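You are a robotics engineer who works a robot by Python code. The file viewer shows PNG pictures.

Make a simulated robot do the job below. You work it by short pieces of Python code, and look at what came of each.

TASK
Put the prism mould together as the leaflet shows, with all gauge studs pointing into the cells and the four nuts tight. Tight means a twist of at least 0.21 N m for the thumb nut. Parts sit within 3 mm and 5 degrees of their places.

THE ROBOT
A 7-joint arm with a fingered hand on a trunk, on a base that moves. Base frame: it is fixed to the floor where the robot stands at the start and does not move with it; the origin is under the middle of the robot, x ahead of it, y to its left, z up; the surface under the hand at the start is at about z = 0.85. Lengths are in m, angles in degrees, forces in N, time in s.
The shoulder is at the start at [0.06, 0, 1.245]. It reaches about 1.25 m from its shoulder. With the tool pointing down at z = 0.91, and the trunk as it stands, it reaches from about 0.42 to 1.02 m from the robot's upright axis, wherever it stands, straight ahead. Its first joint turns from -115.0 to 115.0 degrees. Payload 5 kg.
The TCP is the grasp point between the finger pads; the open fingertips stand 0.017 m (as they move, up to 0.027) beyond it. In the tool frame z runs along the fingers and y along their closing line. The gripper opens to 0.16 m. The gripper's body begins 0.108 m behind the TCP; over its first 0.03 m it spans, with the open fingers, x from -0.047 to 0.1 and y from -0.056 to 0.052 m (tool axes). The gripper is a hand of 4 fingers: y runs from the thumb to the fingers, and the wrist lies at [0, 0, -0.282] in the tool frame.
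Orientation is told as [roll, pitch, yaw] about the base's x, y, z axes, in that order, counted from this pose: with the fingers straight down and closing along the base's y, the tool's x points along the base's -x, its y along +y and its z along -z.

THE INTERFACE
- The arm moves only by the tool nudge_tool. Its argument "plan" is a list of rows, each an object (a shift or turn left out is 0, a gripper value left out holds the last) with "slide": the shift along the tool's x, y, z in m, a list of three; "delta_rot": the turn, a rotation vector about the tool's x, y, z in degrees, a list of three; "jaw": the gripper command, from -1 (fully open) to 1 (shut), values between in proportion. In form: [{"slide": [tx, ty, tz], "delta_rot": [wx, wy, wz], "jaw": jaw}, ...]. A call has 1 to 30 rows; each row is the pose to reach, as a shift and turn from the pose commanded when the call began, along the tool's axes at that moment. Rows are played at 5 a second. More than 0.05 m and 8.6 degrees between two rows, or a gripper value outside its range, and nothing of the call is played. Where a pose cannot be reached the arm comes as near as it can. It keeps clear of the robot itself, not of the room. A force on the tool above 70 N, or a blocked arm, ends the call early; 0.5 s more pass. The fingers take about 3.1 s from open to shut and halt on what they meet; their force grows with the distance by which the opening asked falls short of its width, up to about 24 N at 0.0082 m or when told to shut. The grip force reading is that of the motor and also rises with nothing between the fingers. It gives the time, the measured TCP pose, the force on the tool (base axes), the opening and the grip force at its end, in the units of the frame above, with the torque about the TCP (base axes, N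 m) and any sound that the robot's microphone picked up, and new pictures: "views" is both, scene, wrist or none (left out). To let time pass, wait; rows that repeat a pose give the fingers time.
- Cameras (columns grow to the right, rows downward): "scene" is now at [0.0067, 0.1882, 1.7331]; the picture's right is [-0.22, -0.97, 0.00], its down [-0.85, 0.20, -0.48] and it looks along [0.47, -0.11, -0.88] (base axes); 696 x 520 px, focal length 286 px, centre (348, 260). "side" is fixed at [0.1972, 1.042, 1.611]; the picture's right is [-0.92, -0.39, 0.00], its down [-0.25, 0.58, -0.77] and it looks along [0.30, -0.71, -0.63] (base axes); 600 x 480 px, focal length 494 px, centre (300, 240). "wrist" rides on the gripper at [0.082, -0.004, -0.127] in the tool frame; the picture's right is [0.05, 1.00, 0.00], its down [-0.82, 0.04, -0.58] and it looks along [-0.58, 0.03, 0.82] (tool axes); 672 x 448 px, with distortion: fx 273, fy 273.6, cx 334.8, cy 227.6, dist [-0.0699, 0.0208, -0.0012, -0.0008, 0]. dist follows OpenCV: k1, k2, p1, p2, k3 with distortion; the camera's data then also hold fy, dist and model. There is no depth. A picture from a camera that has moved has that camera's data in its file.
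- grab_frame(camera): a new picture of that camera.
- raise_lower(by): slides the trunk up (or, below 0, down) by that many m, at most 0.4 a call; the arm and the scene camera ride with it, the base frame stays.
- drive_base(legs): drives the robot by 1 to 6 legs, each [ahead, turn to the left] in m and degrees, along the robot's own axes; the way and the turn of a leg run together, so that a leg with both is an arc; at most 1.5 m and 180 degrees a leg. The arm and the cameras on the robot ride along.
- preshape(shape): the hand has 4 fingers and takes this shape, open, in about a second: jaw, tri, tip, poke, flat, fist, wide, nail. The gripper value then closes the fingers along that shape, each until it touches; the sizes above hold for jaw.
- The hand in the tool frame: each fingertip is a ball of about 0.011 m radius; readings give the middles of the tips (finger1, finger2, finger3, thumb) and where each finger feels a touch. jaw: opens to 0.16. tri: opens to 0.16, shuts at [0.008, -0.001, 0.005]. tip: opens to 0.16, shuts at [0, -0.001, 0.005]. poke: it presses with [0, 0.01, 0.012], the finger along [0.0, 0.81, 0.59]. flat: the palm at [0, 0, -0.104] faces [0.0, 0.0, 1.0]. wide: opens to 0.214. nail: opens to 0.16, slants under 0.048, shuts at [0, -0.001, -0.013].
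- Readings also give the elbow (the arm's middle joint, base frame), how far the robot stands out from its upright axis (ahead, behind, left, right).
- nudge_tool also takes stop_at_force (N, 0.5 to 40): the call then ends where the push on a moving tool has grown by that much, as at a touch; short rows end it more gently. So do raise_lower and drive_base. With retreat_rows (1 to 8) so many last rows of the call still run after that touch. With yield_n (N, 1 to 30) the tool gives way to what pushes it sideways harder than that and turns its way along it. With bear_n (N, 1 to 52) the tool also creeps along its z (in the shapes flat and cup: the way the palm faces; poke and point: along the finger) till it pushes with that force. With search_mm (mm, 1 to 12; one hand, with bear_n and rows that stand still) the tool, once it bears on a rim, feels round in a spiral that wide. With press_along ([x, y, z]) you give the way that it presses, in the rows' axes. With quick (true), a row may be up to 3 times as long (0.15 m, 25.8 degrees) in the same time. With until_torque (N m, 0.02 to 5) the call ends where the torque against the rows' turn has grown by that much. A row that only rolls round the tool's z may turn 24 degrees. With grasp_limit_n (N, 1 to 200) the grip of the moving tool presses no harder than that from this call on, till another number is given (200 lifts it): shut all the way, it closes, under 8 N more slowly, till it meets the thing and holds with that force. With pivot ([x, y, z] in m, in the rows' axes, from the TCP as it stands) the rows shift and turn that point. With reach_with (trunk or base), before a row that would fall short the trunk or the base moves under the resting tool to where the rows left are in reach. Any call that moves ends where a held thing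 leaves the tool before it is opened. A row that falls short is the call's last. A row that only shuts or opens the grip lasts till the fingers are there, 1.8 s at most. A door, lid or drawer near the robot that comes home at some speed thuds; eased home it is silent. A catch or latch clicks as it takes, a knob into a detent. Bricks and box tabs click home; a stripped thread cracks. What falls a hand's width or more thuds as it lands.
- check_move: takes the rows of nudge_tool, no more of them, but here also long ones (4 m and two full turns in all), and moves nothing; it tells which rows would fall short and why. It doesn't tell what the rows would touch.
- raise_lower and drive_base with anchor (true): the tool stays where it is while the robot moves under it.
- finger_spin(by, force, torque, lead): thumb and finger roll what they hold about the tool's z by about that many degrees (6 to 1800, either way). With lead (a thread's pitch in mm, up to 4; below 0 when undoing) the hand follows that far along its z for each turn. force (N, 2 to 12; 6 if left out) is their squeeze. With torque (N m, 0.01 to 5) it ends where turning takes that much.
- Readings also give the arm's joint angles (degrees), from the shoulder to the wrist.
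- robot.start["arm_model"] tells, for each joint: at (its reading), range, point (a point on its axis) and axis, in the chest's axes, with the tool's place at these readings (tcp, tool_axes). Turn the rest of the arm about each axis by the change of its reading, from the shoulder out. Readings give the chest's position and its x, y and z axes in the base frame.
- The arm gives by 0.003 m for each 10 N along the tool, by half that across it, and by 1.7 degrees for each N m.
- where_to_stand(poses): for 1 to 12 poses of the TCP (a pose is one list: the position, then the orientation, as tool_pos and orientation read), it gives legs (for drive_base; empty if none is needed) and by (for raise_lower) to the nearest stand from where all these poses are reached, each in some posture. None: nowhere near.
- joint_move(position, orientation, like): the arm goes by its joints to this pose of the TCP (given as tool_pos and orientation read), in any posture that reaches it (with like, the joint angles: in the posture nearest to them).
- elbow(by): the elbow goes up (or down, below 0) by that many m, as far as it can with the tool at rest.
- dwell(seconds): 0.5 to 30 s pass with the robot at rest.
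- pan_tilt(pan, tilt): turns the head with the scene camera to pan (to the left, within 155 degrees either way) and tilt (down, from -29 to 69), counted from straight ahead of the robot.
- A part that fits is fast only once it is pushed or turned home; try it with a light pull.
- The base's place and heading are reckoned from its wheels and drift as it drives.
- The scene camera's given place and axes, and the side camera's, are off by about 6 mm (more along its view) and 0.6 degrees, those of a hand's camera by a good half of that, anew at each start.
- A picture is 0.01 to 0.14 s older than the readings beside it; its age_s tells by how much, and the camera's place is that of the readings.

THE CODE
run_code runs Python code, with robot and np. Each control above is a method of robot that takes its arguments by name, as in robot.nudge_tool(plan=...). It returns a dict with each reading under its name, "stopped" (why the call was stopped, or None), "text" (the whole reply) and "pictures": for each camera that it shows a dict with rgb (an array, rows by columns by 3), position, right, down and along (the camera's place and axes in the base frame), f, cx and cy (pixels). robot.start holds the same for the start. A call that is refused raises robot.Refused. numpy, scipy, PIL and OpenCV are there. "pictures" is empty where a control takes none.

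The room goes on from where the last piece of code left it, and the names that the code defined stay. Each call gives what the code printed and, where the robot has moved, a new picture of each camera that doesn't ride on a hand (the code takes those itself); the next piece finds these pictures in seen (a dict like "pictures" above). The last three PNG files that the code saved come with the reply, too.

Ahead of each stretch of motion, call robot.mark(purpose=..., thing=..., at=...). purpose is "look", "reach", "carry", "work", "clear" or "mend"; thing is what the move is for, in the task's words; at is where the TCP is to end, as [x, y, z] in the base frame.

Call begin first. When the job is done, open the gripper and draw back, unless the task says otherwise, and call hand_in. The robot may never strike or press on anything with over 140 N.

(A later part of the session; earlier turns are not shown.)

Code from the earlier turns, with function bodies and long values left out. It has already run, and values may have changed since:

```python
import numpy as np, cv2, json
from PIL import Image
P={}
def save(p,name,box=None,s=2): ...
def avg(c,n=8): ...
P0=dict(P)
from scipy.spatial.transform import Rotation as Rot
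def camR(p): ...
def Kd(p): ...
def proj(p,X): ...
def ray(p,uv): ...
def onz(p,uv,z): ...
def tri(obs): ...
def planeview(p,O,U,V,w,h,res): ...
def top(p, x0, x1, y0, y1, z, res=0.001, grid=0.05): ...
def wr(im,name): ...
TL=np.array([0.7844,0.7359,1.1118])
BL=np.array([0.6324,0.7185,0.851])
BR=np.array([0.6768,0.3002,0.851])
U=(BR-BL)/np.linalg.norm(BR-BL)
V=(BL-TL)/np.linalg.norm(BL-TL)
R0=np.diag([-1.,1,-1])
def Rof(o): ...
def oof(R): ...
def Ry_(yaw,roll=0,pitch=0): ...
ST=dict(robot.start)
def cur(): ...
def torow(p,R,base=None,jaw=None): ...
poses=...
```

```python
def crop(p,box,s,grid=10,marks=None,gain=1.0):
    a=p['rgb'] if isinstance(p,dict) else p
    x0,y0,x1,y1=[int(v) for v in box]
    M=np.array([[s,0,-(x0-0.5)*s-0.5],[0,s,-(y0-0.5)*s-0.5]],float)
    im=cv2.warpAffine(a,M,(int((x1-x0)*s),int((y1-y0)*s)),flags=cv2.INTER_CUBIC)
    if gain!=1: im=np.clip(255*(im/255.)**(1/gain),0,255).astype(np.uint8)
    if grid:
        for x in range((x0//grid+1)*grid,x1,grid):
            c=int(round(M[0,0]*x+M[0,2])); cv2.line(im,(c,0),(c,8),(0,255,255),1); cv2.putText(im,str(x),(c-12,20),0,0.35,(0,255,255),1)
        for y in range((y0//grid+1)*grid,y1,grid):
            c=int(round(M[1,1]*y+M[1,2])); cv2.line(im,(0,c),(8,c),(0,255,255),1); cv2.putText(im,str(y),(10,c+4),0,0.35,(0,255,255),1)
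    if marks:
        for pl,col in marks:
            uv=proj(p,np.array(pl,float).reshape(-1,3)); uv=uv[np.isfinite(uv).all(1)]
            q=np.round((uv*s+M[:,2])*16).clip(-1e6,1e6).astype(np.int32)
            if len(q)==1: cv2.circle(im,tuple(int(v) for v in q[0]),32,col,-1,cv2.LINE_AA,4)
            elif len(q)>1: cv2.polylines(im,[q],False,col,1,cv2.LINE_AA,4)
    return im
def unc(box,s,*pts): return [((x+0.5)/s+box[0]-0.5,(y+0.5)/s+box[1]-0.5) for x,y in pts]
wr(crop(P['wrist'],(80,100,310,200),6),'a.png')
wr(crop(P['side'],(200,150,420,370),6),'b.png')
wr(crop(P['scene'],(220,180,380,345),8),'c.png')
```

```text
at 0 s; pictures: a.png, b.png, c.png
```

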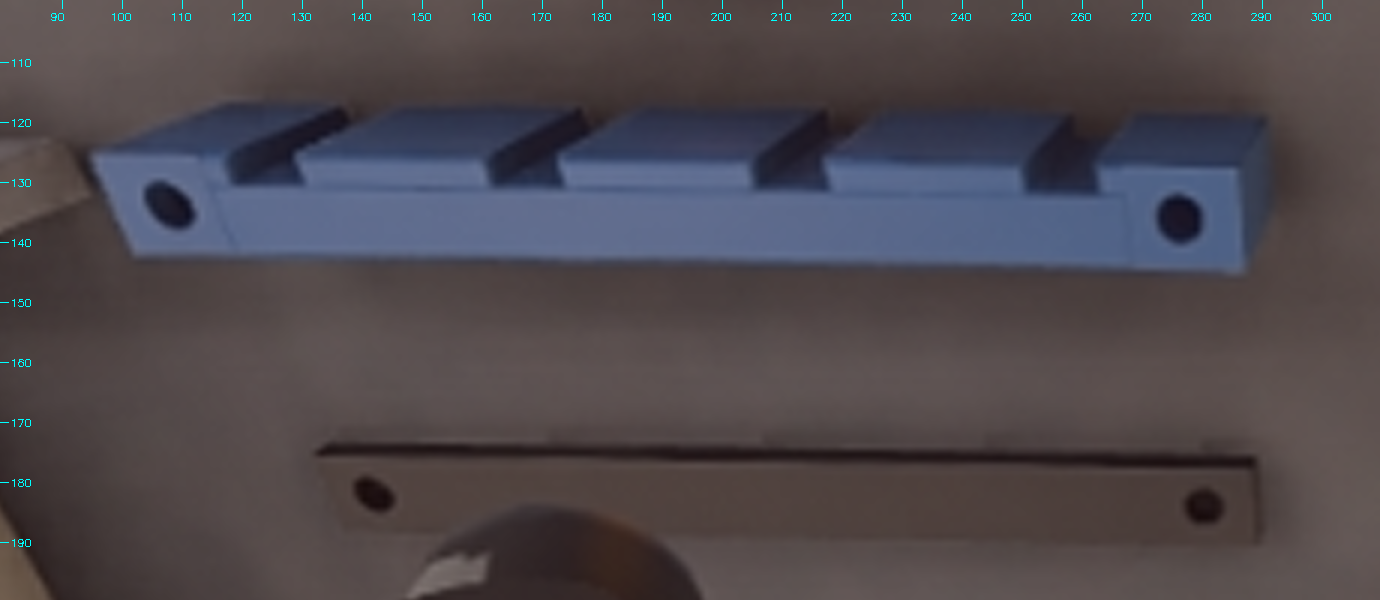

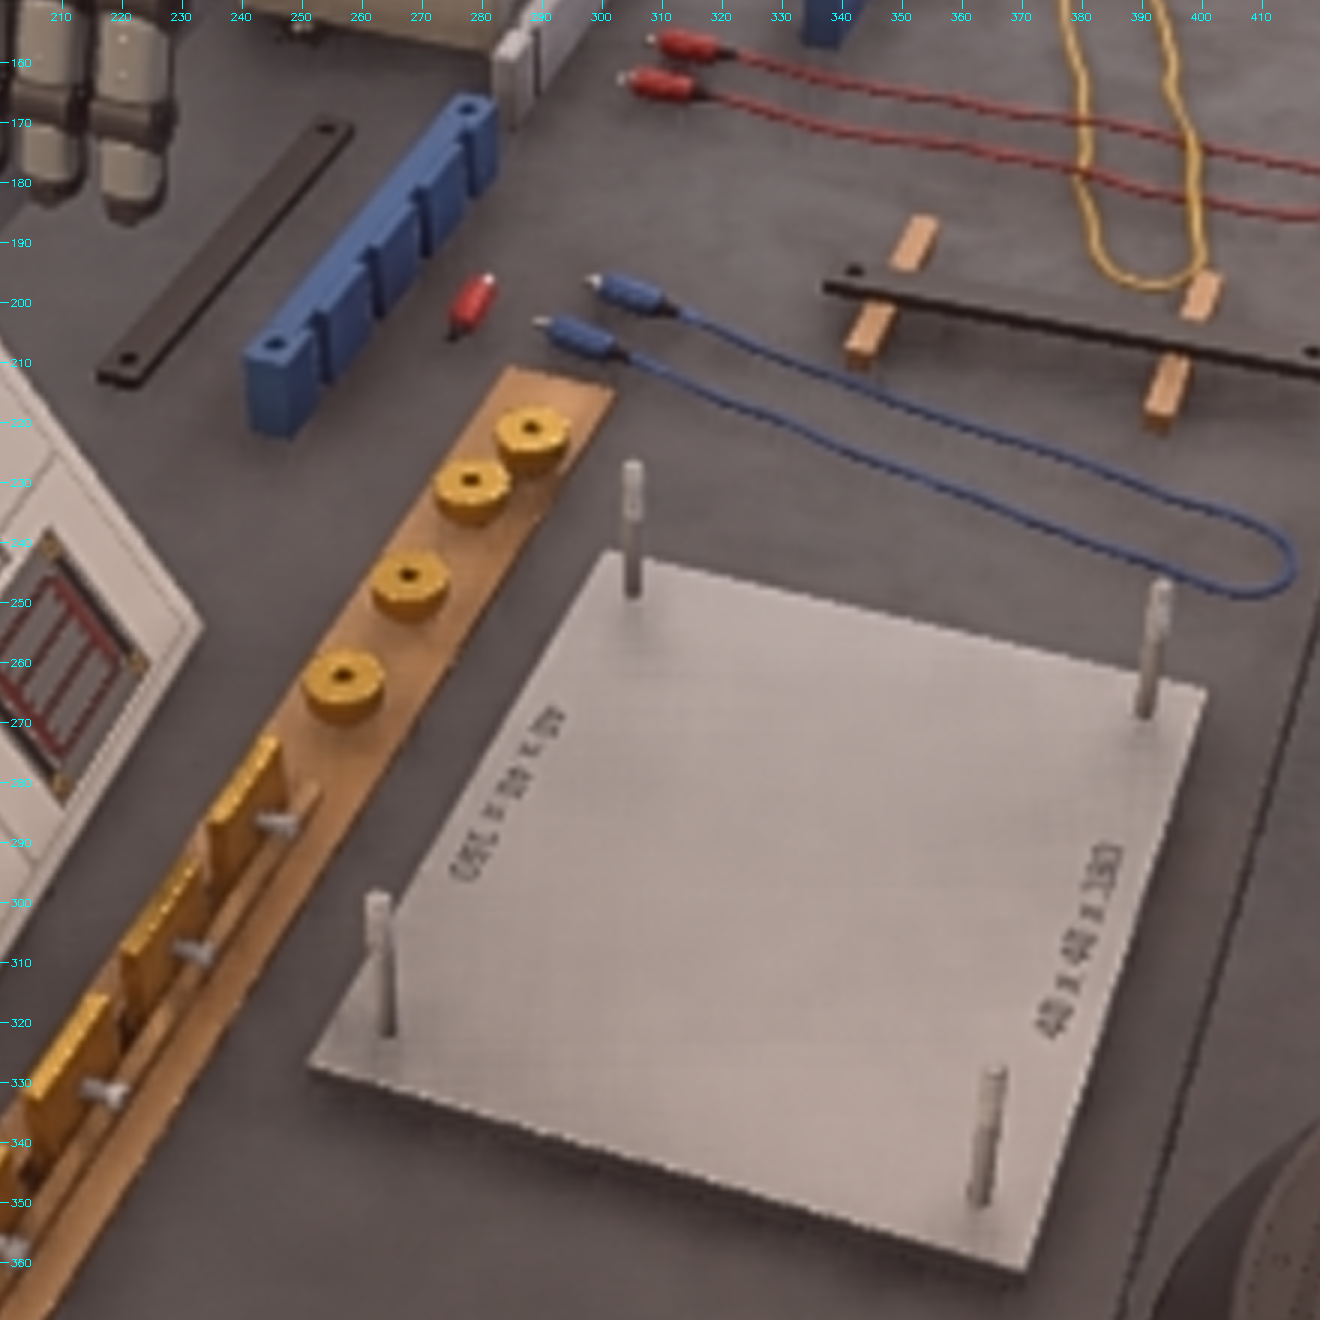

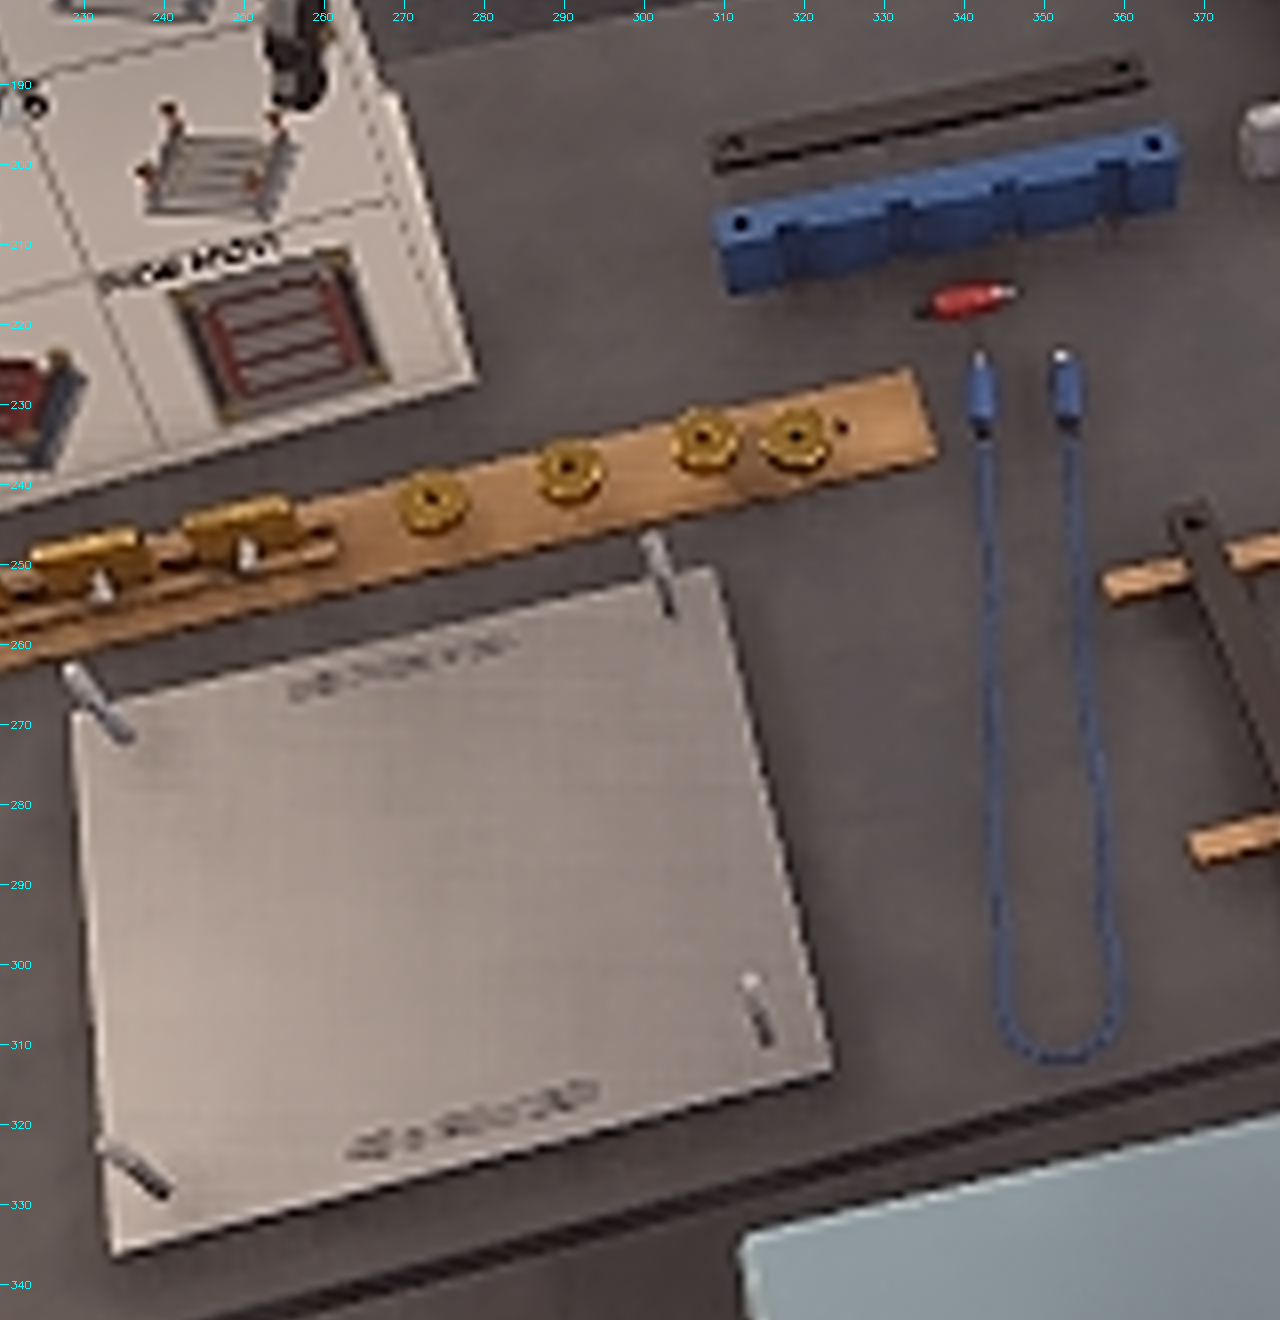

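```python
W=lambda *a: unc((80,100),6,*a)[0]
S=lambda *a: unc((200,150),6,*a)[0]
C=lambda *a: unc((220,180),8,*a)[0]
W2=lambda a: unc((0,0),2,a)[0]
pts={
'A_holeL':dict(wrist=W((1179.5,219)),side=S((275,343)),scene=C((741,223))),
'A_holeR':dict(wrist=W((170,205)),side=S((468,109)),scene=C((1153,144))),
'bar_holeL':dict(wrist=W((1204,506)),side=S((129,358)),scene=C((736,143))),
'bar_holeR':dict(wrist=W((374,495)),side=S((326,128)),scene=C((1124,66))),
'nut1':dict(wrist=W2((864.5,63)),side=S((343,676)),scene=C((431,497))),
'nut2':dict(wrist=W2((741.5,60)),side=S((409,575)),scene=C((568,467))),
'nut3':dict(wrist=W2((616,58)),side=S((471,480)),scene=C((703,437))),
'nut4':dict(wrist=W2((533,34)),side=S((531,427)),scene=C((796,436))),
'stripFR':dict(wrist=W2((440,113)),side=S((509,366)),scene=C((910,369))),
'stripNR':dict(wrist=W2((420,3)),side=S((616,390)),scene=C((937,450))),
'A_botL':dict(wrist=W((1269,118)),side=S((293,438)),scene=C((728,296))),
'FLtop':dict(side=S((378,897)),scene=C((72,671))),
'FRtop':dict(side=S((633,466)),scene=C((653,540))),
'NLtop':dict(side=S((996,1070)),scene=C((106,1143))),
'NRtop':dict(side=S((1163,585)),scene=C((751,980))),
'FLbot':dict(side=S((389,1031)),scene=C((127,737))),
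'FRbot':dict(side=S((633,593)),scene=C((671,611))),
'NLbot':dict(side=S((979,1200)),scene=C((164,1192))),
'NRbot':dict(side=S((1145,714)),scene=C((767,1042))),
'pFL':dict(side=S((306,1062)),scene=C((69,712))),
'pFR':dict(side=S((607,550)),scene=C((713,565))),
'pNL':dict(side=S((1026,1272)),scene=C((112,1256))),
'pNR':dict(side=S((1207,690)),scene=C((832,1069))),
}
np.set_printoptions(precision=4,suppress=True,linewidth=160)
X0={}
for k,o in pts.items():
    X,res=tri([(P[c],uv) for c,uv in o.items()]); X0[k]=X
    print(k,X,res, onz(P['wrist'],o['wrist'],X[2]) if 'wrist' in o else '')
for a,b in [('A_holeL','A_holeR'),('FLtop','NLtop'),('FRtop','NRtop'),('FLtop','FRtop'),('NLtop','NRtop')]: print(a,b,np.linalg.norm(X0[a]-X0[b]))
for q in [(92,153),(133,257),(1240,167),(1247,273),(226,157),(292,158),(486,159),(555,160),(751,161),(823,162),(1022,164),(1096,165),(1100,193),(1026,193)]:
    print(q,onz(P['wrist'],W(q),0.892))
```

```text
A_holeL [0.7107 0.1683 0.8919] [array([-4.1, -0.3]), array([0.2, 0.9]), array([-1. , -0.3])] [0.7108 0.173  0.8919]
A_holeR [ 0.7169 -0.0342  0.8879] [array([-5.6,  0.2]), array([-0.1,  1.6]), array([-0.6, -0.2])] [ 0.7165 -0.0273  0.8879]
bar_holeL [0.7875 0.1624 0.8592] [array([-3.9,  0.1]), array([0.2, 0.7]), array([-1.1, -0. ])] [0.7871 0.1678 0.8592]
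bar_holeR [ 0.7964 -0.0403  0.8555] [array([-5. ,  0.7]), array([-0.2,  1.5]), array([-0.7,  0. ])] [ 0.7949 -0.0325  0.8555]
nut1 [0.6009 0.3268 0.8775] [array([-3.4, -1.4]), array([0.1, 0.3]), array([-1. , -0.3])] [0.6018 0.3305 0.8775]
nut2 [0.6035 0.2655 0.8772] [array([-3.7, -1.7]), array([0. , 0.5]), array([-1. , -0.4])] [0.6047 0.2694 0.8772]
nut3 [0.6059 0.2038 0.8773] [array([-3.9, -1.8]), array([-0.1,  0.8]), array([-0.8, -0.4])] [0.6072 0.2076 0.8773]
nut4 [0.5978 0.1629 0.8768] [array([-4.8, -2. ]), array([-0.1,  1.1]), array([-0.9, -0.5])] [0.5992 0.1674 0.8768]
stripFR [0.6349 0.104  0.8578] [array([-5.1, -1.1]), array([-0.2,  1. ]), array([-0.9, -0.1])] [0.6357 0.1095 0.8578]
stripNR [0.5866 0.1014 0.8574] [array([-6.1, -1.5]), array([-0.4,  0.9]), array([-1. ,  0.1])] [0.5876 0.1074 0.8574]
A_botL [0.6996 0.1806 0.8545] [array([-3.9, -1.1]), array([-0.1,  0.7]), array([-1. , -0.3])] [0.7007 0.1852 0.8545]
FLtop [0.5158 0.4642 0.9262] [array([0.5, 0.5]), array([-0. , -0.4])] 
FRtop [0.5247 0.2283 0.9274] [array([0.6, 0.5]), array([-0.1, -0.5])] 
NLtop [0.3149 0.4569 0.9272] [array([0.1, 0. ]), array([-0., -0.])] 
NRtop [0.3243 0.2207 0.9293] [array([0.4, 0.2]), array([-0. , -0.3])] 
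FLbot [0.5164 0.4638 0.8631] [array([0., 0.]), array([-0., -0.])] 
FRbot [0.5247 0.2291 0.8664] [array([0.2, 0.2]), array([-0. , -0.2])] 
NLbot [0.3147 0.4566 0.8651] [array([0.3, 0.2]), array([-0. , -0.2])] 
NRbot [0.3227 0.2212 0.8673] [array([0.7, 0.5]), array([-0. , -0.5])] 
pFL [0.5344 0.4872 0.8639] [array([0.3, 0.3]), array([-0. , -0.2])] 
pFR [0.5446 0.2075 0.8652] [array([0.3, 0.2]), array([-0. , -0.2])] 
pNL [0.2939 0.477  0.8649] [array([0.1, 0. ]), array([-0., -0.])] 
pNR [0.3055 0.1984 0.8667] [array([0.4, 0.3]), array([-0. , -0.3])] 
A_holeL A_holeR 0.20266806543625246
FLtop NLtop 0.2010344353757287
FRtop NRtop 0.2005255394287063
FLtop FRtop 0.2360704553327009
NLtop NRtop 0.23644003889657778
(92, 153) [ 0.7057 -0.0351  0.892 ]
(133, 257) [ 0.7257 -0.0358  0.892 ]
(1240, 167) [0.7005 0.1849 0.892 ]
(1247, 273) [0.7206 0.1854 0.892 ]
(226, 157) [ 0.7056 -0.0089  0.892 ]
(292, 158) [0.7054 0.0041 0.892 ]
(486, 159) [0.7044 0.042  0.892 ]
(555, 160) [0.7041 0.0554 0.892 ]
(751, 161) [0.7031 0.093  0.892 ]
(823, 162) [0.7028 0.1067 0.892 ]
(1022, 164) [0.7017 0.1442 0.892 ]
(1096, 165) [0.7013 0.158  0.892 ]
(1100, 193) [0.7065 0.1583 0.892 ]
(1026, 193) [0.7071 0.1443 0.892 ]
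at 0 s; pictures: none, as the robot has not moved
```

```python
from scipy.spatial.transform import Slerp
LOG=[]
def jw(op): return float(np.clip(1-2*op/0.16,-1,1))
def upd(r,show=True):
    global ST,LAST
    LAST=r
    for k,v in r.items():
        if k!='pictures': ST[k]=v
    if show:
        print('t',r.get('clock'),'pos',r.get('tool_pos'),'ori',r.get('orientation'),'F',r.get('wrist_force'),'M',r.get('moment'),'open',r.get('opening'),'grip',r.get('gripper_force'),'stopped',r.get('stopped'))
    return r
def path(wps,step=0.04,astep=7.5,blend=0.04,start=None,ease=True):
    """wps: list of (p,R[,opening]); corners are rounded; gives list of (p,R,opening)"""
    p0,Rc=start if start else cur()
    ps=[np.array(p0,float)]+[np.array(w[0],float) for w in wps]; Rs=[Rc]+[w[1] for w in wps]
    ops=[None]+[(w[2] if len(w)>2 else None) for w in wps]
    rv=[np.zeros(3)]
    seg=[]
    for i in range(len(wps)):
        a=np.degrees(Rot.from_matrix(Rs[i].T@Rs[i+1]).magnitude())
        seg.append(max(np.linalg.norm(ps[i+1]-ps[i])/step,a/astep,1e-6))
    T=np.r_[0,np.cumsum(seg)]
    sl=Slerp(T,Rot.from_matrix(np.array(Rs)))
    def lin(t): return np.array([np.interp(t,T,[p[k] for p in ps]) for k in range(3)])
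    def pos(t):
        for i in range(1,len(wps)):
            La=np.linalg.norm(ps[i]-ps[i-1]);Lb=np.linalg.norm(ps[i+1]-ps[i])
            if La<1e-6 or Lb<1e-6: continue
            fa=min(.5,blend/La)*seg[i-1]; fb=min(.5,blend/Lb)*seg[i]
            if T[i]-fa<t<T[i]+fb:
                u=(t-(T[i]-fa))/(fa+fb)
                return (1-u)**2*lin(T[i]-fa)+2*u*(1-u)*ps[i]+u*u*lin(T[i]+fb)
        return lin(t)
    tot=T[-1]
    for n in range(max(1,int(np.ceil(tot))),200):
        w=np.ones(n)
        if ease and n>=3: w[0]=.5; w[-1]=.4
        if ease and n>=6: w[-2]=.8
        ts=np.minimum(np.cumsum(w)/w.sum()*tot,tot)
        out=[(pos(t),sl(t).as_matrix(),ops[min(len(wps),max(1,int(np.searchsorted(T,t-1e-9))))]) for t in ts]
        pr=(ps[0],Rs[0]);ok=True
        for q in out:
            if np.linalg.norm(q[0]-pr[0])>min(step*1.12,0.049) or np.degrees(Rot.from_matrix(pr[1].T@q[1]).magnitude())>min(astep*1.1,8.4): ok=False;break
            pr=q
        if ok: return out
def play(pts,views='none',show=True,**kw):
    r=None
    nch=int(np.ceil(len(pts)/30)); sz=int(np.ceil(len(pts)/nch))
    for i in range(0,len(pts),sz):
        rows=[torow(q[0],q[1],jaw=None if len(q)<3 or q[2] is None else jw(q[2])) for q in pts[i:i+sz]]
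        r=upd(robot.nudge_tool(plan=rows,**kw),show)
        if r['stopped']: print(r['text']); break
    return r
def chk(pts):
    idx=np.unique(np.linspace(0,len(pts)-1,min(30,len(pts))).round().astype(int))
    t=robot.check_move(plan=[torow(pts[i][0],pts[i][1]) for i in idx])['text']
    return t.split('\n')[0]
def go(wps,step=0.04,astep=7.5,blend=0.04,hold=0,**kw):
    pts=path(wps,step,astep,blend)
    c=chk(pts)
    if 'every row' not in c: print('NOT MOVED:',c); return None
    return play(pts+[pts[-1]]*hold,**kw)
def snap(name,n=4,cam='wrist'):
    p=avg(cam,n); p['tcp']=np.array(ST['tool_pos']); p['Rt']=Rof(ST['orientation']); p['tips']=np.array(ST['fingertips']); p['name']=name
    p['pos0']=p['position'].copy(); p['R0']=camR(p)
    PICS[name]=p
    return p
PICS={}
p=P0['wrist']; p['tcp']=np.array(ST['tool_pos']); p['Rt']=Rof(ST['orientation']); p['tips']=np.array(ST['fingertips']); p['pos0']=p['position'].copy(); p['R0']=camR(p); PICS['w0']=p
print(p['Rt'].T@(p['pos0']-p['tcp']), p['R0']@p['Rt'])
tgt=[0.713,0.08,0.965]
robot.mark(purpose='reach',thing='first blue end wall',at=[0.713,0.08,0.881])
r=go([(tgt,Ry_(-88.3),0.046)])
print(r['text'])
w=snap('w1'); save(w,'a.png',None,2)
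print(w['Rt'].T@(w['pos0']-w['tcp']), w['R0']@w['Rt'])
```

```text
[ 0.0823 -0.0052 -0.1261] [[ 0.0508  0.9988 -0.0015]
 [-0.8156  0.0406 -0.5773]
 [-0.5765  0.0305  0.8165]]
t 3.1 pos [0.7122, 0.0811, 0.9649] ori [0.0, 0.0, -88.5] F [-0.6, 0.5, -0.1] M [-0.05, 0.01, 0.01] open 0.0455 grip 0.1 stopped None
clock: 3.1
tool_pos: [0.7122, 0.0811, 0.9649]
orientation: [0.0, 0.0, -88.5]
wrist_force: [-0.6, 0.5, -0.1]
moment: [-0.05, 0.01, 0.01]
opening: 0.0455
gripper_force: 0.1
shape: jaw
fingertips: [[0.0299, 0.0308, 0.0067], [0.0003, 0.0325, 0.0059], [-0.0305, 0.033, 0.005], [-0.0001, -0.0357, 0.0045]]
joint angles: [-2.6, 40.5, 5.9, 104.5, -6.5, 35.4, 10.9]
elbow: [0.4172, 0.0179, 1.5987]
joints allow a turn about the tool's z of: [220.0, -230.0]
trunk travel left (down, up): [-0.6, 0.39]
robot x, y, heading: [0.0, 0.0053, 0.0]
stands out: [0.792, 0.31, 0.35, 0.35]
chest position: [0.0009, 0.0007, 1.244]
chest axes: [[1.0, 0.0, -0.0002], [0.0, 1.0, -0.0004], [0.0002, 0.0004, 1.0]]
head pan, tilt: [-12.9, 61.1]
[ 0.0819 -0.0048 -0.1268] [[ 0.0513  0.9987 -0.0001]
 [-0.8157  0.042  -0.5769]
 [-0.5762  0.0296  0.8168]]
at 3 s; pictures: scene, side, a.png
```

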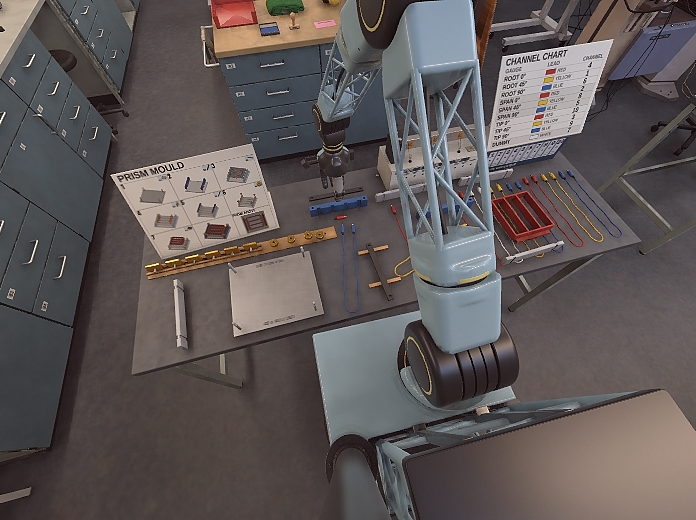

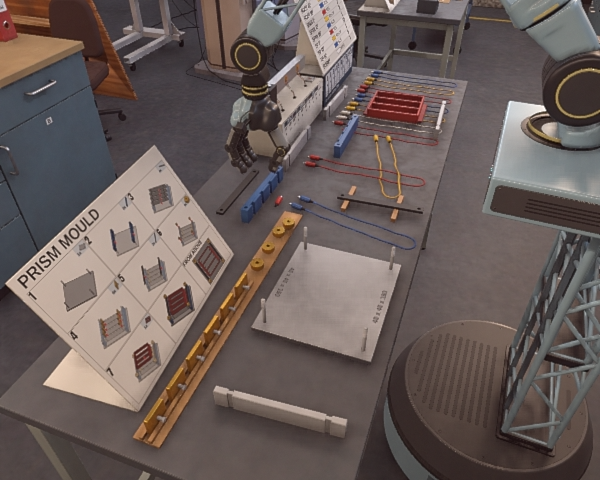

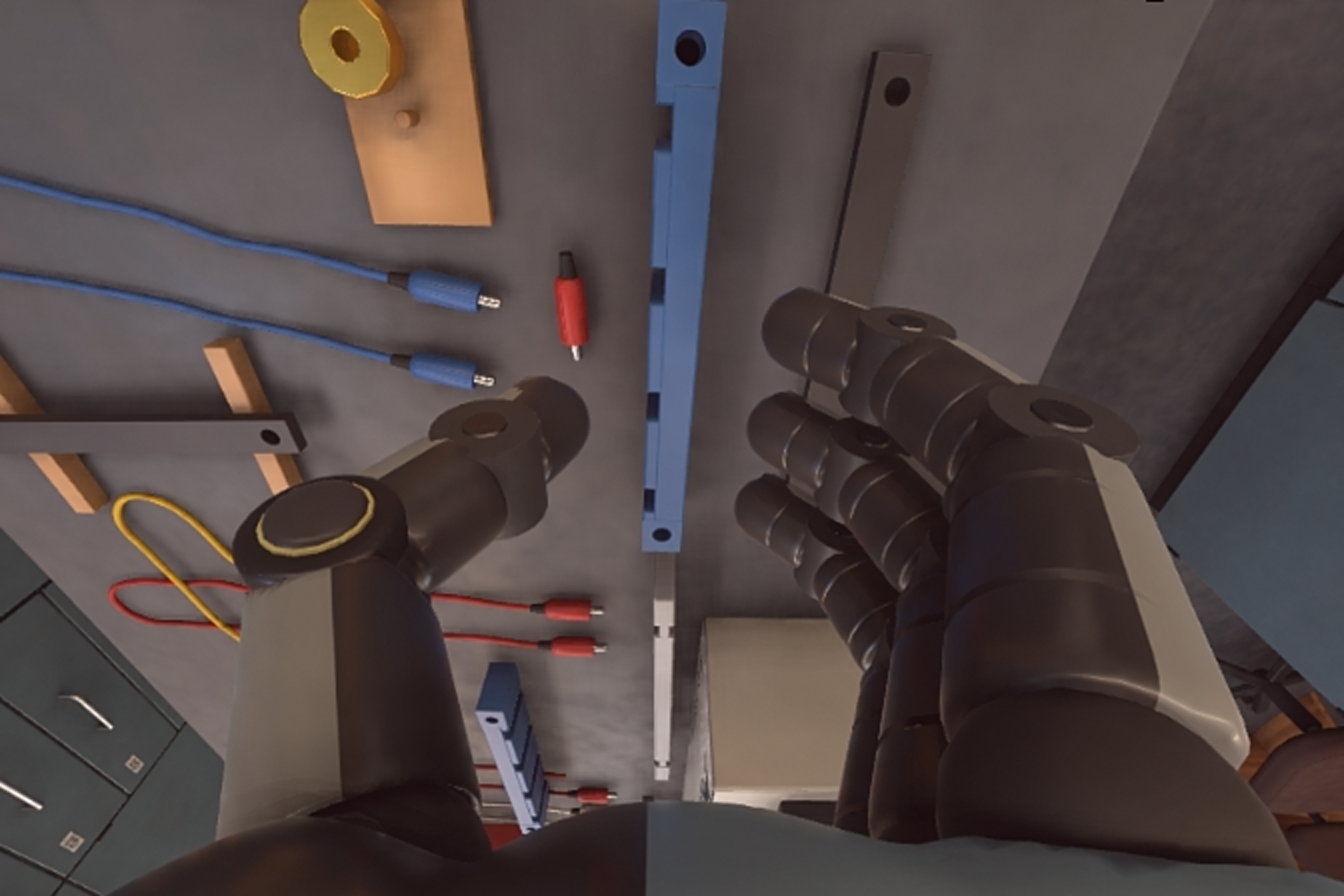

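```python
wr(crop(w,(140,0,480,200),4,grid=20,gain=1.3),'a.png')
wr(crop(w,(100,180,440,410),4,grid=20,gain=1.3),'b.png')
wr(crop(PICS['w0'],(0,0,340,200),4,grid=20,gain=1.3),'c.png')
```

```text
at 3 s; pictures: a.png, b.png, c.png
```

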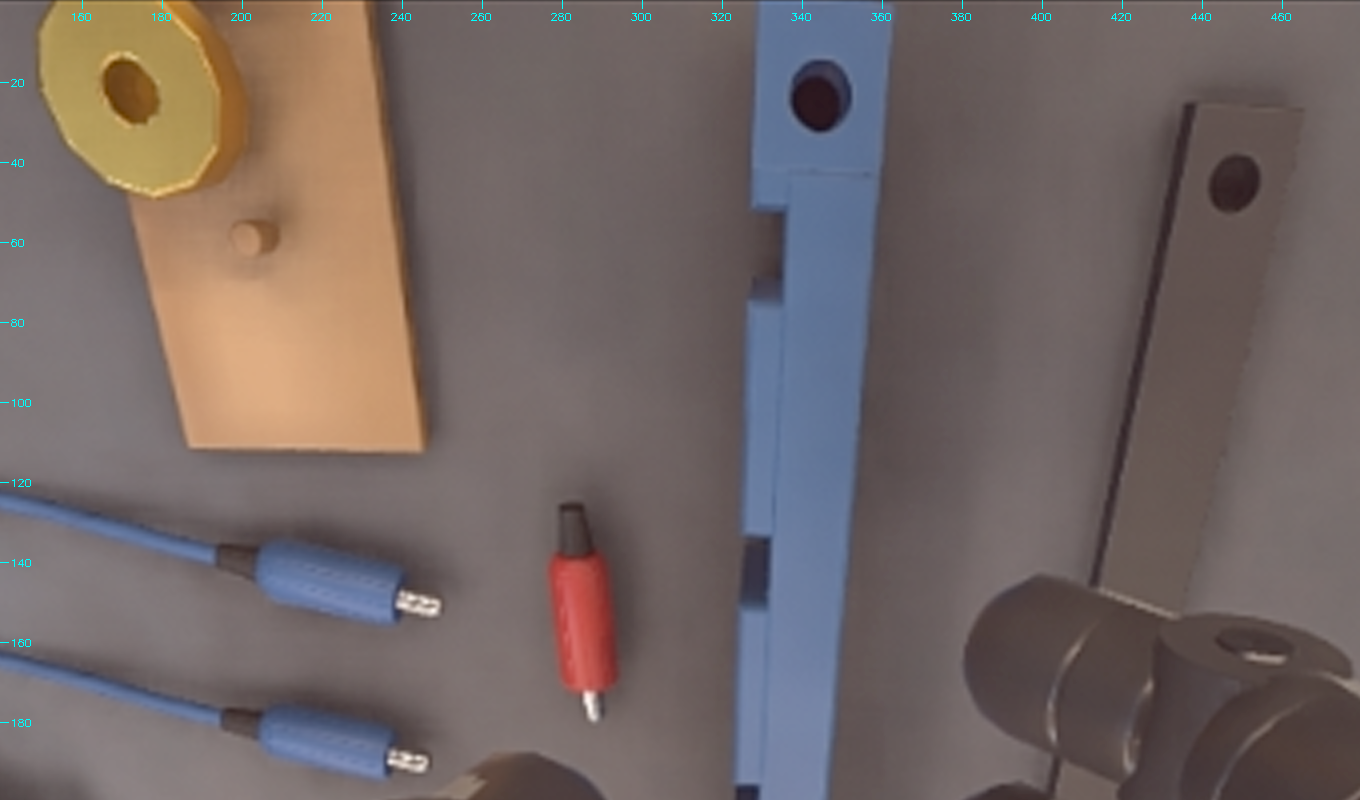

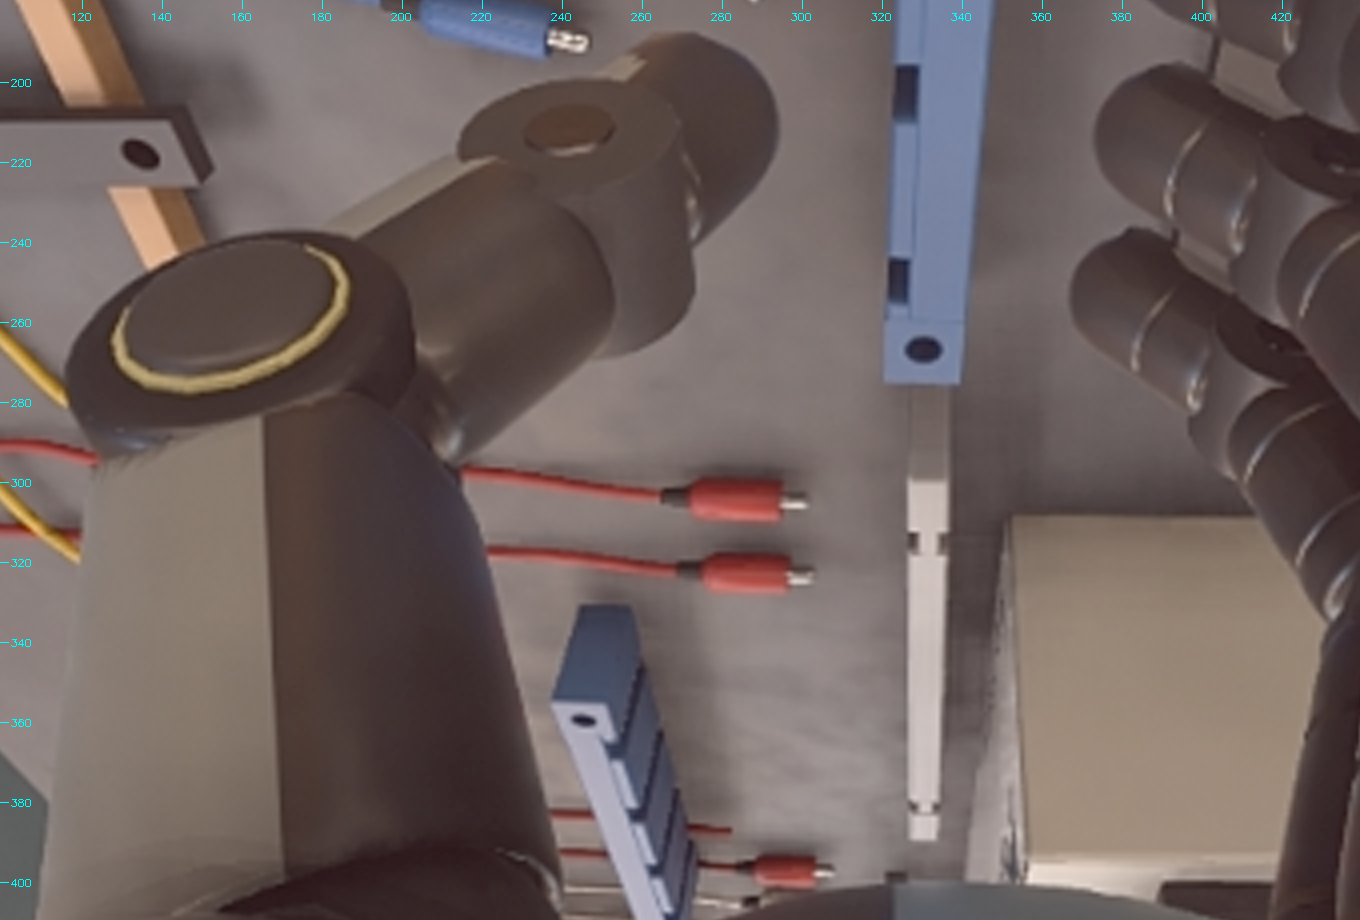

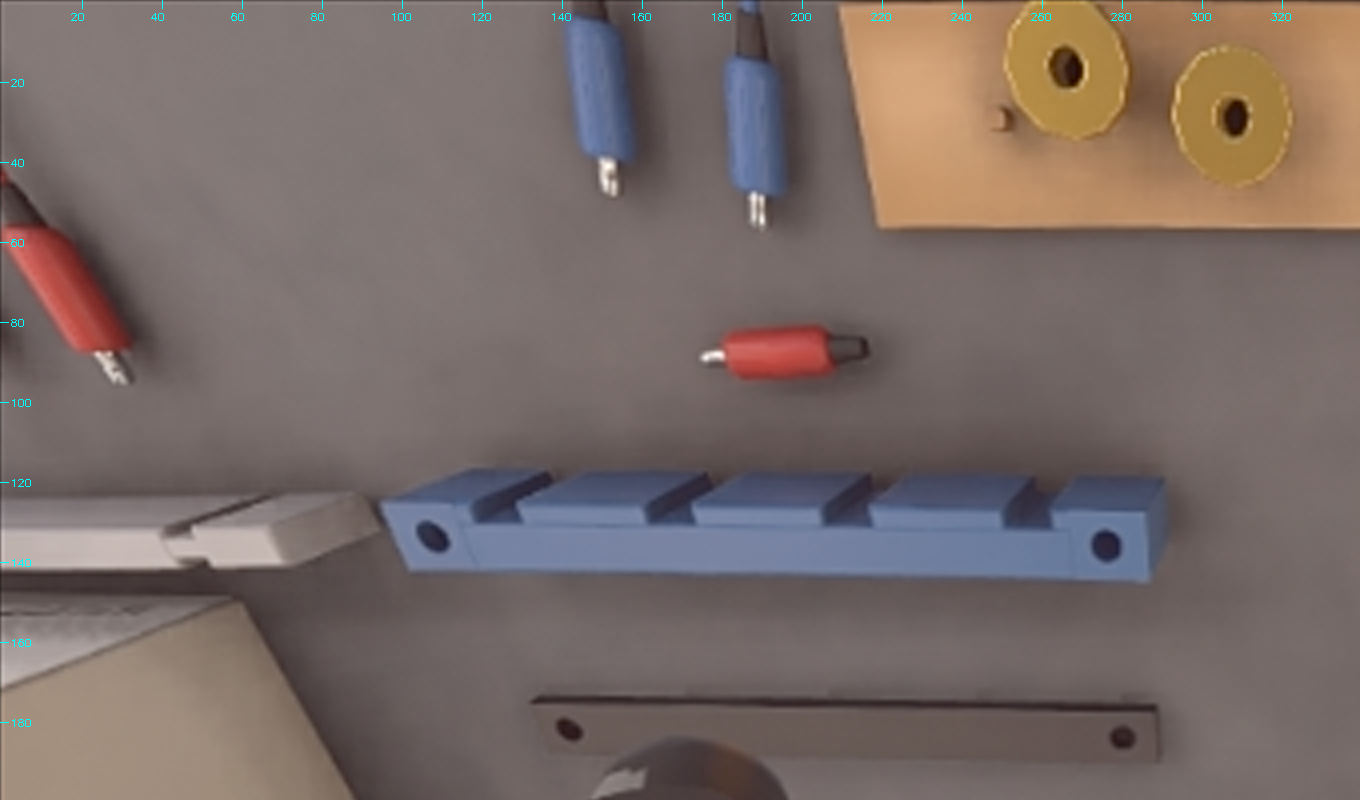

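```python
from scipy.optimize import least_squares
for c in ['scene','side']:
    q=P0[c]; q['pos0']=q['position'].copy(); q['R0']=camR(q); q['cam']=c; PICS[c+'0']=q
OBS=[]
for k,o in pts.items():
    for c,uv in o.items():
        if c=='wrist' and k.startswith('strip'): continue
        OBS.append((k,{'wrist':'w0','scene':'scene0','side':'side0'}[c],uv,0.35))
def add(pic,box,s,d,sig=0.35):
    for k,q in d.items(): OBS.append((k,pic,unc(box,s,q)[0],sig))
add('w1',(140,0),4,dict(A_holeL=(821,95.5),bar_holeL=(1235,184),nut4=(131,90),stripFR=(424,452),stripNR=(188,448),peg=(250,238),plugRtip=(595,718),plugB1=(440,607),plugB2=(429,764),bar_cL=(1304,107),bar_cL2=(1196,102),A_g1=(752,209),A_g2=(743,535)))
add('w1',(100,180),4,dict(A_holeR=(923.5,350),A_cRN=(884,383),A_cRF=(960,384),G2a=(907,479),G2b=(949,479),plugR1=(808,502),boxtop=(1014,855),boxbot=(1012,515),bar2_hF=(141,154),B_holeL=(583,720.5)))
add('w0',(0,0),4,dict(stripFR=(879,227),stripNR=(839,6),peg=(997,118),plugRtip=(701,358),plugB1=(759,229),plugB2=(612,195),plugR1=(126,382),A_cRN=(381,502),A_cRF=(409,571),G2a=(266,527),G2b=(284,566),boxbot=(238,597),bar_cL=(1158,760),bar_cL2=(1155,711),A_g1=(1052,510),A_g2=(872,509)))
OBS=[o for o in OBS if not(o[0] in('A_g1','A_g2','boxtop'))]
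add('side0',(200,150),6,dict(bar2_hF=(855,270)))
add('scene0',(220,180),8,dict(bar2_hF=(1192,523),peg=(841,428)))
add('side0',(260,50),6,dict(B_holeL=(470,566)))
CAL={c:np.zeros(6) for c in ['wrist','scene','side']}
def corr(p,cal=None,d=None):
    cal=CAL[p.get('cam','wrist')] if cal is None else cal
    if d is not None: cal=cal+d
    R=Rot.from_rotvec(np.radians(cal[3:])).as_matrix().T@p['R0']
    U_,_,Vt=np.linalg.svd(R); R=U_@Vt
    q=dict(p); q['position']=p['pos0']+p['R0'].T@cal[:3]*1e-3; q['right'],q['down'],q['along']=R
    return q
SAMEZ=[('A_holeL','A_holeR','A_cRN','A_cRF','G2a','G2b','B_holeL'),('bar_holeL','bar_holeR','bar_cL','bar_cL2'),('nut1','nut2','nut3','nut4'),('stripFR','stripNR'),('FLtop','FRtop','NLtop','NRtop'),('pFL','pFR','pNL','pNR'),('A_botL','boxbot')]
def bundle(verbose=True):
    names=sorted({o[0] for o in OBS if sum(1 for q in OBS if q[0]==o[0])>=2}); pics=sorted({o[1] for o in OBS})
    wp=[n for n in pics if PICS[n].get('cam','wrist')=='wrist' or PICS[n].get('free')]
    x0=np.r_[CAL['wrist'],CAL['scene'],CAL['side'],np.zeros(6*len(wp)),np.concatenate([tri([(corr(PICS[o[1]]),o[2]) for o in OBS if o[0]==n])[0]*1000 for n in names])]
    byp={n:[o for o in OBS if o[1]==n and o[0] in names] for n in pics}
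    def un(x):
        cal=dict(wrist=x[:6],scene=x[6:12],side=x[12:18]); d={n:x[18+6*i:24+6*i] for i,n in enumerate(wp)}
        X=dict(zip(names,x[18+6*len(wp):].reshape(-1,3)/1000)); return cal,d,X
    def f(x,det=False):
        cal,d,X=un(x); r=[];dd=[]
        for n in pics:
            if not byp[n]: continue
            q=corr(PICS[n],cal[PICS[n].get('cam','wrist')],d.get(n))
            e=proj(q,np.array([X[o[0]] for o in byp[n]]))-np.array([o[2] for o in byp[n]])
            r.append((e/np.array([o[3] for o in byp[n]])[:,None]).ravel()); dd+=[(o[0],n,ee) for o,ee in zip(byp[n],e)]
        r.append(x[:6]/[2.5,2.5,3.5,.3,.3,.3]); r.append(x[6:12]/[4,4,7,.5,.5,.5]); r.append(x[12:18]/[4,4,7,.5,.5,.5])
        for n in wp: r.append(d[n]/[.3,.3,.3,.05,.05,.05])
        for g in SAMEZ:
            z=np.array([X[k][2] for k in g if k in X]); r.append((z-z.mean())/0.0002)
        return dd if det else np.concatenate(r)
    s=least_squares(f,x0,loss='soft_l1',f_scale=2)
    cal,d,X=un(s.x); CAL.update({k:v.copy() for k,v in cal.items()})
    sd=np.sqrt(np.diag(np.linalg.inv(s.jac.T@s.jac)))
    for n in PICS: PICS[n].update(corr(PICS[n],None,d.get(n)))
    if verbose:
        print('cost',s.cost,len(s.fun)-len(s.x)); print(CAL); print('sd',sd[:18].round(2))
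        for k,n,e in f(s.x,True):
            if np.linalg.norm(e)>0.9: print('  res',k,n,e.round(1))
    return X
X=bundle()
for k,v in X.items(): print(k,v)
```

```text
cost 22.360017959634536 102
{'wrist': array([ 1.2325, -0.3307, -1.9124, -0.2291, -0.339 , -0.0671]), 'scene': array([-0.7287, -2.5837,  4.7392, -0.0054, -0.377 , -0.1177]), 'side': array([ 0.0818,  0.444 ,  5.3947, -0.1274, -0.1453,  0.1606])}
sd [0.8  1.61 2.3  0.13 0.14 0.17 3.38 3.27 4.18 0.18 0.18 0.19 3.16 3.   4.84 0.14 0.15 0.18]
A_botL [0.701  0.184  0.8548]
A_cRF [ 0.7255 -0.0379  0.8933]
A_cRN [ 0.7059 -0.0382  0.8933]
A_holeL [0.7109 0.1721 0.8932]
A_holeR [ 0.7153 -0.0264  0.8932]
B_holeL [ 0.6063 -0.2177  0.8933]
FLbot [0.5169 0.4687 0.866 ]
FLtop [0.5169 0.4687 0.9286]
FRbot [0.5262 0.2353 0.8679]
FRtop [0.5263 0.2342 0.9285]
G2a [ 0.7141 -0.076   0.8933]
G2b [ 0.7256 -0.0761  0.8932]
NLbot [0.3175 0.461  0.8667]
NLtop [0.3174 0.4613 0.9285]
NRbot [0.3264 0.2265 0.8673]
NRtop [0.3276 0.2257 0.9286]
bar2_hF [0.5168 0.0039 0.8734]
bar_cL [0.7964 0.1792 0.8608]
bar_cL2 [0.7772 0.1782 0.8608]
bar_holeL [0.7877 0.1667 0.8608]
bar_holeR [ 0.7939 -0.0325  0.8608]
boxbot [ 0.7518 -0.1379  0.8548]
nut1 [0.602  0.3301 0.8777]
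nut2 [0.6047 0.2689 0.8777]
nut3 [0.6071 0.207  0.8777]
nut4 [0.599  0.1665 0.8777]
pFL [0.5353 0.4918 0.8667]
pFR [0.5459 0.2139 0.8667]
pNL [0.2966 0.4813 0.8667]
pNR [0.3091 0.2039 0.8667]
peg [0.6094 0.1452 0.865 ]
plugB1 [0.637  0.0757 0.862 ]
plugB2 [0.6301 0.0361 0.8608]
plugR1 [ 0.6831 -0.1283  0.8614]
plugRtip [0.6703 0.0508 0.8614]
stripFR [0.6359 0.1078 0.8593]
stripNR [0.5871 0.106  0.8594]
at 3 s; pictures: none, as the robot has not moved
```

```python
_snap=snap
def snap(name,n=4,cam='wrist'):
    p=_snap(name,n,cam); p['cam']=cam; p.update(corr(p)); return p
RA=Ry_(-88.7); g=np.array([0.7143,0.083,0.884])
pts_=path([(g,RA,0.036)],step=0.025)
r=play(pts_+[(g,RA,0.036),(g,RA,0.0),(g,RA,0.0)])
print(r['text'])
w=snap('w2'); save(w,'a.png',None,2)
print(w['Rt'].T@(w['pos0']-w['tcp']), w['R0']@w['Rt'])
```

```text
t 6.0 pos [0.7139, 0.0821, 0.8835] ori [0.1, 0.1, -88.4] F [-0.7, 0.0, -0.6] M [0.05, -0.01, 0.02] open 0.0153 grip 24.4 stopped None
clock: 6.0
tool_pos: [0.7139, 0.0821, 0.8835]
orientation: [0.1, 0.1, -88.4]
wrist_force: [-0.7, 0.0, -0.6]
mean force: [-0.02, -0.1, -0.05]
moment: [0.05, -0.01, 0.02]
opening: 0.0153
gripper_force: 24.4
shape: jaw
fingertips: [[0.0297, 0.0174, 0.0052], [-0.0005, 0.0169, 0.0067], [-0.0298, 0.0171, 0.0068], [0.0003, -0.0214, 0.004]]
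touch: [[0.0301, 0.0091, 0.0064], [0.0, 0.0093, 0.0062], [-0.03, 0.008, 0.0058], [-0.0007, -0.0107, 0.0045]]
joint angles: [-3.4, 47.9, 4.8, 103.4, -7.1, 28.9, 11.3]
elbow: [0.458, 0.0281, 1.5479]
joints allow a turn about the tool's z of: [220.0, -230.0]
trunk travel left (down, up): [-0.6, 0.39]
robot x, y, heading: [0.0, 0.0053, 0.0]
stands out: [0.783, 0.31, 0.35, 0.35]
chest position: [0.0008, 0.0003, 1.244]
chest axes: [[1.0, 0.0, -0.0001], [0.0, 1.0, -0.0001], [0.0001, 0.0001, 1.0]]
head pan, tilt: [-12.9, 61.1]
[ 0.0819 -0.0048 -0.1265] [[ 0.0514  0.9987  0.0011]
 [-0.8162  0.0426 -0.5762]
 [-0.5755  0.0288  0.8173]]
at 6 s; pictures: scene, side, a.png
```

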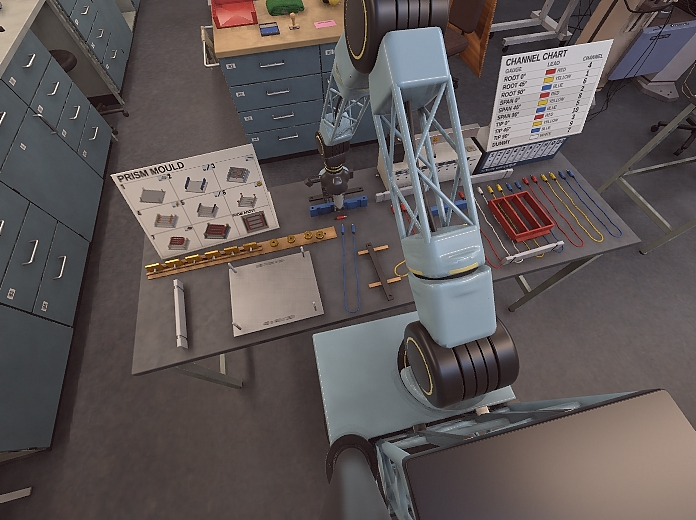

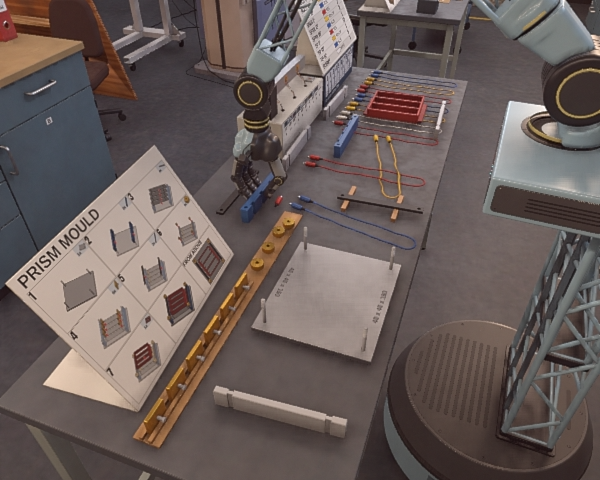

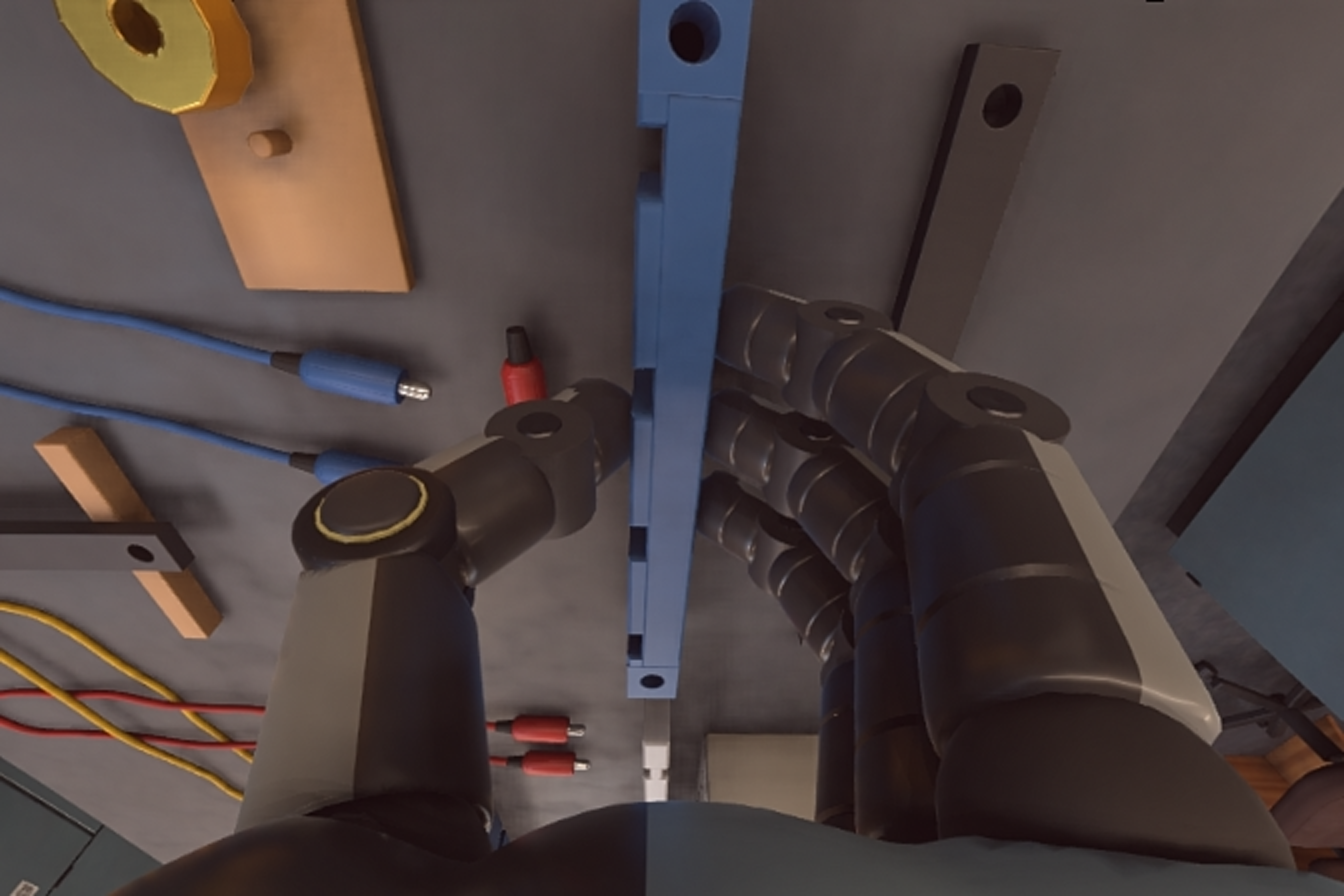

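```python
RP=Ry_(2.1)
robot.mark(purpose='carry',thing='first blue end wall',at=[0.407,0.465,0.895])
r=go([([0.714,0.083,0.975],RA),([0.413,0.42,0.99],RP)],step=0.035)
print(r['text'])
w=snap('w3'); save(w,'a.png',None,2)
print(w['Rt'].T@(w['pos0']-w['tcp']), w['R0']@w['Rt'])
```

```text
t 9.8 pos [0.4154, 0.4219, 0.9901] ori [0.2, 0.3, 1.9] F [0.5, -0.2, -4.7] M [0.0, 0.04, -0.02] open 0.0154 grip 24.4 stopped None
clock: 9.8
tool_pos: [0.4154, 0.4219, 0.9901]
orientation: [0.2, 0.3, 1.9]
wrist_force: [0.5, -0.2, -4.7]
moment: [0.0, 0.04, -0.02]
opening: 0.0154
gripper_force: 24.4
shape: jaw
fingertips: [[0.0297, 0.0174, 0.0052], [-0.0005, 0.0169, 0.0067], [-0.0298, 0.0171, 0.0068], [0.0003, -0.0214, 0.004]]
touch: [[0.0295, 0.0092, 0.0058], [0.0003, 0.009, 0.0063], [-0.0301, 0.0101, 0.0068], [0.0004, -0.0115, 0.0034]]
joint angles: [-26.6, 33.5, 28.0, 120.6, -28.3, 32.3, -16.9]
elbow: [0.328, 0.1574, 1.6396]
joints allow a turn about the tool's z of: [270.0, -190.0]
trunk travel left (down, up): [-0.6, 0.39]
robot x, y, heading: [0.0, 0.0053, 0.0]
stands out: [0.472, 0.31, 0.491, 0.35]
chest position: [-0.0006, -0.0007, 1.245]
chest axes: [[1.0, 0.0, -0.0003], [0.0, 1.0, -0.0002], [0.0003, 0.0002, 1.0]]
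head pan, tilt: [-12.9, 61.1]
[ 0.0821 -0.0048 -0.1267] [[ 0.0499  0.9988 -0.0011]
 [-0.8155  0.0402 -0.5774]
 [-0.5767  0.0296  0.8164]]
at 10 s; pictures: scene, side, a.png
```

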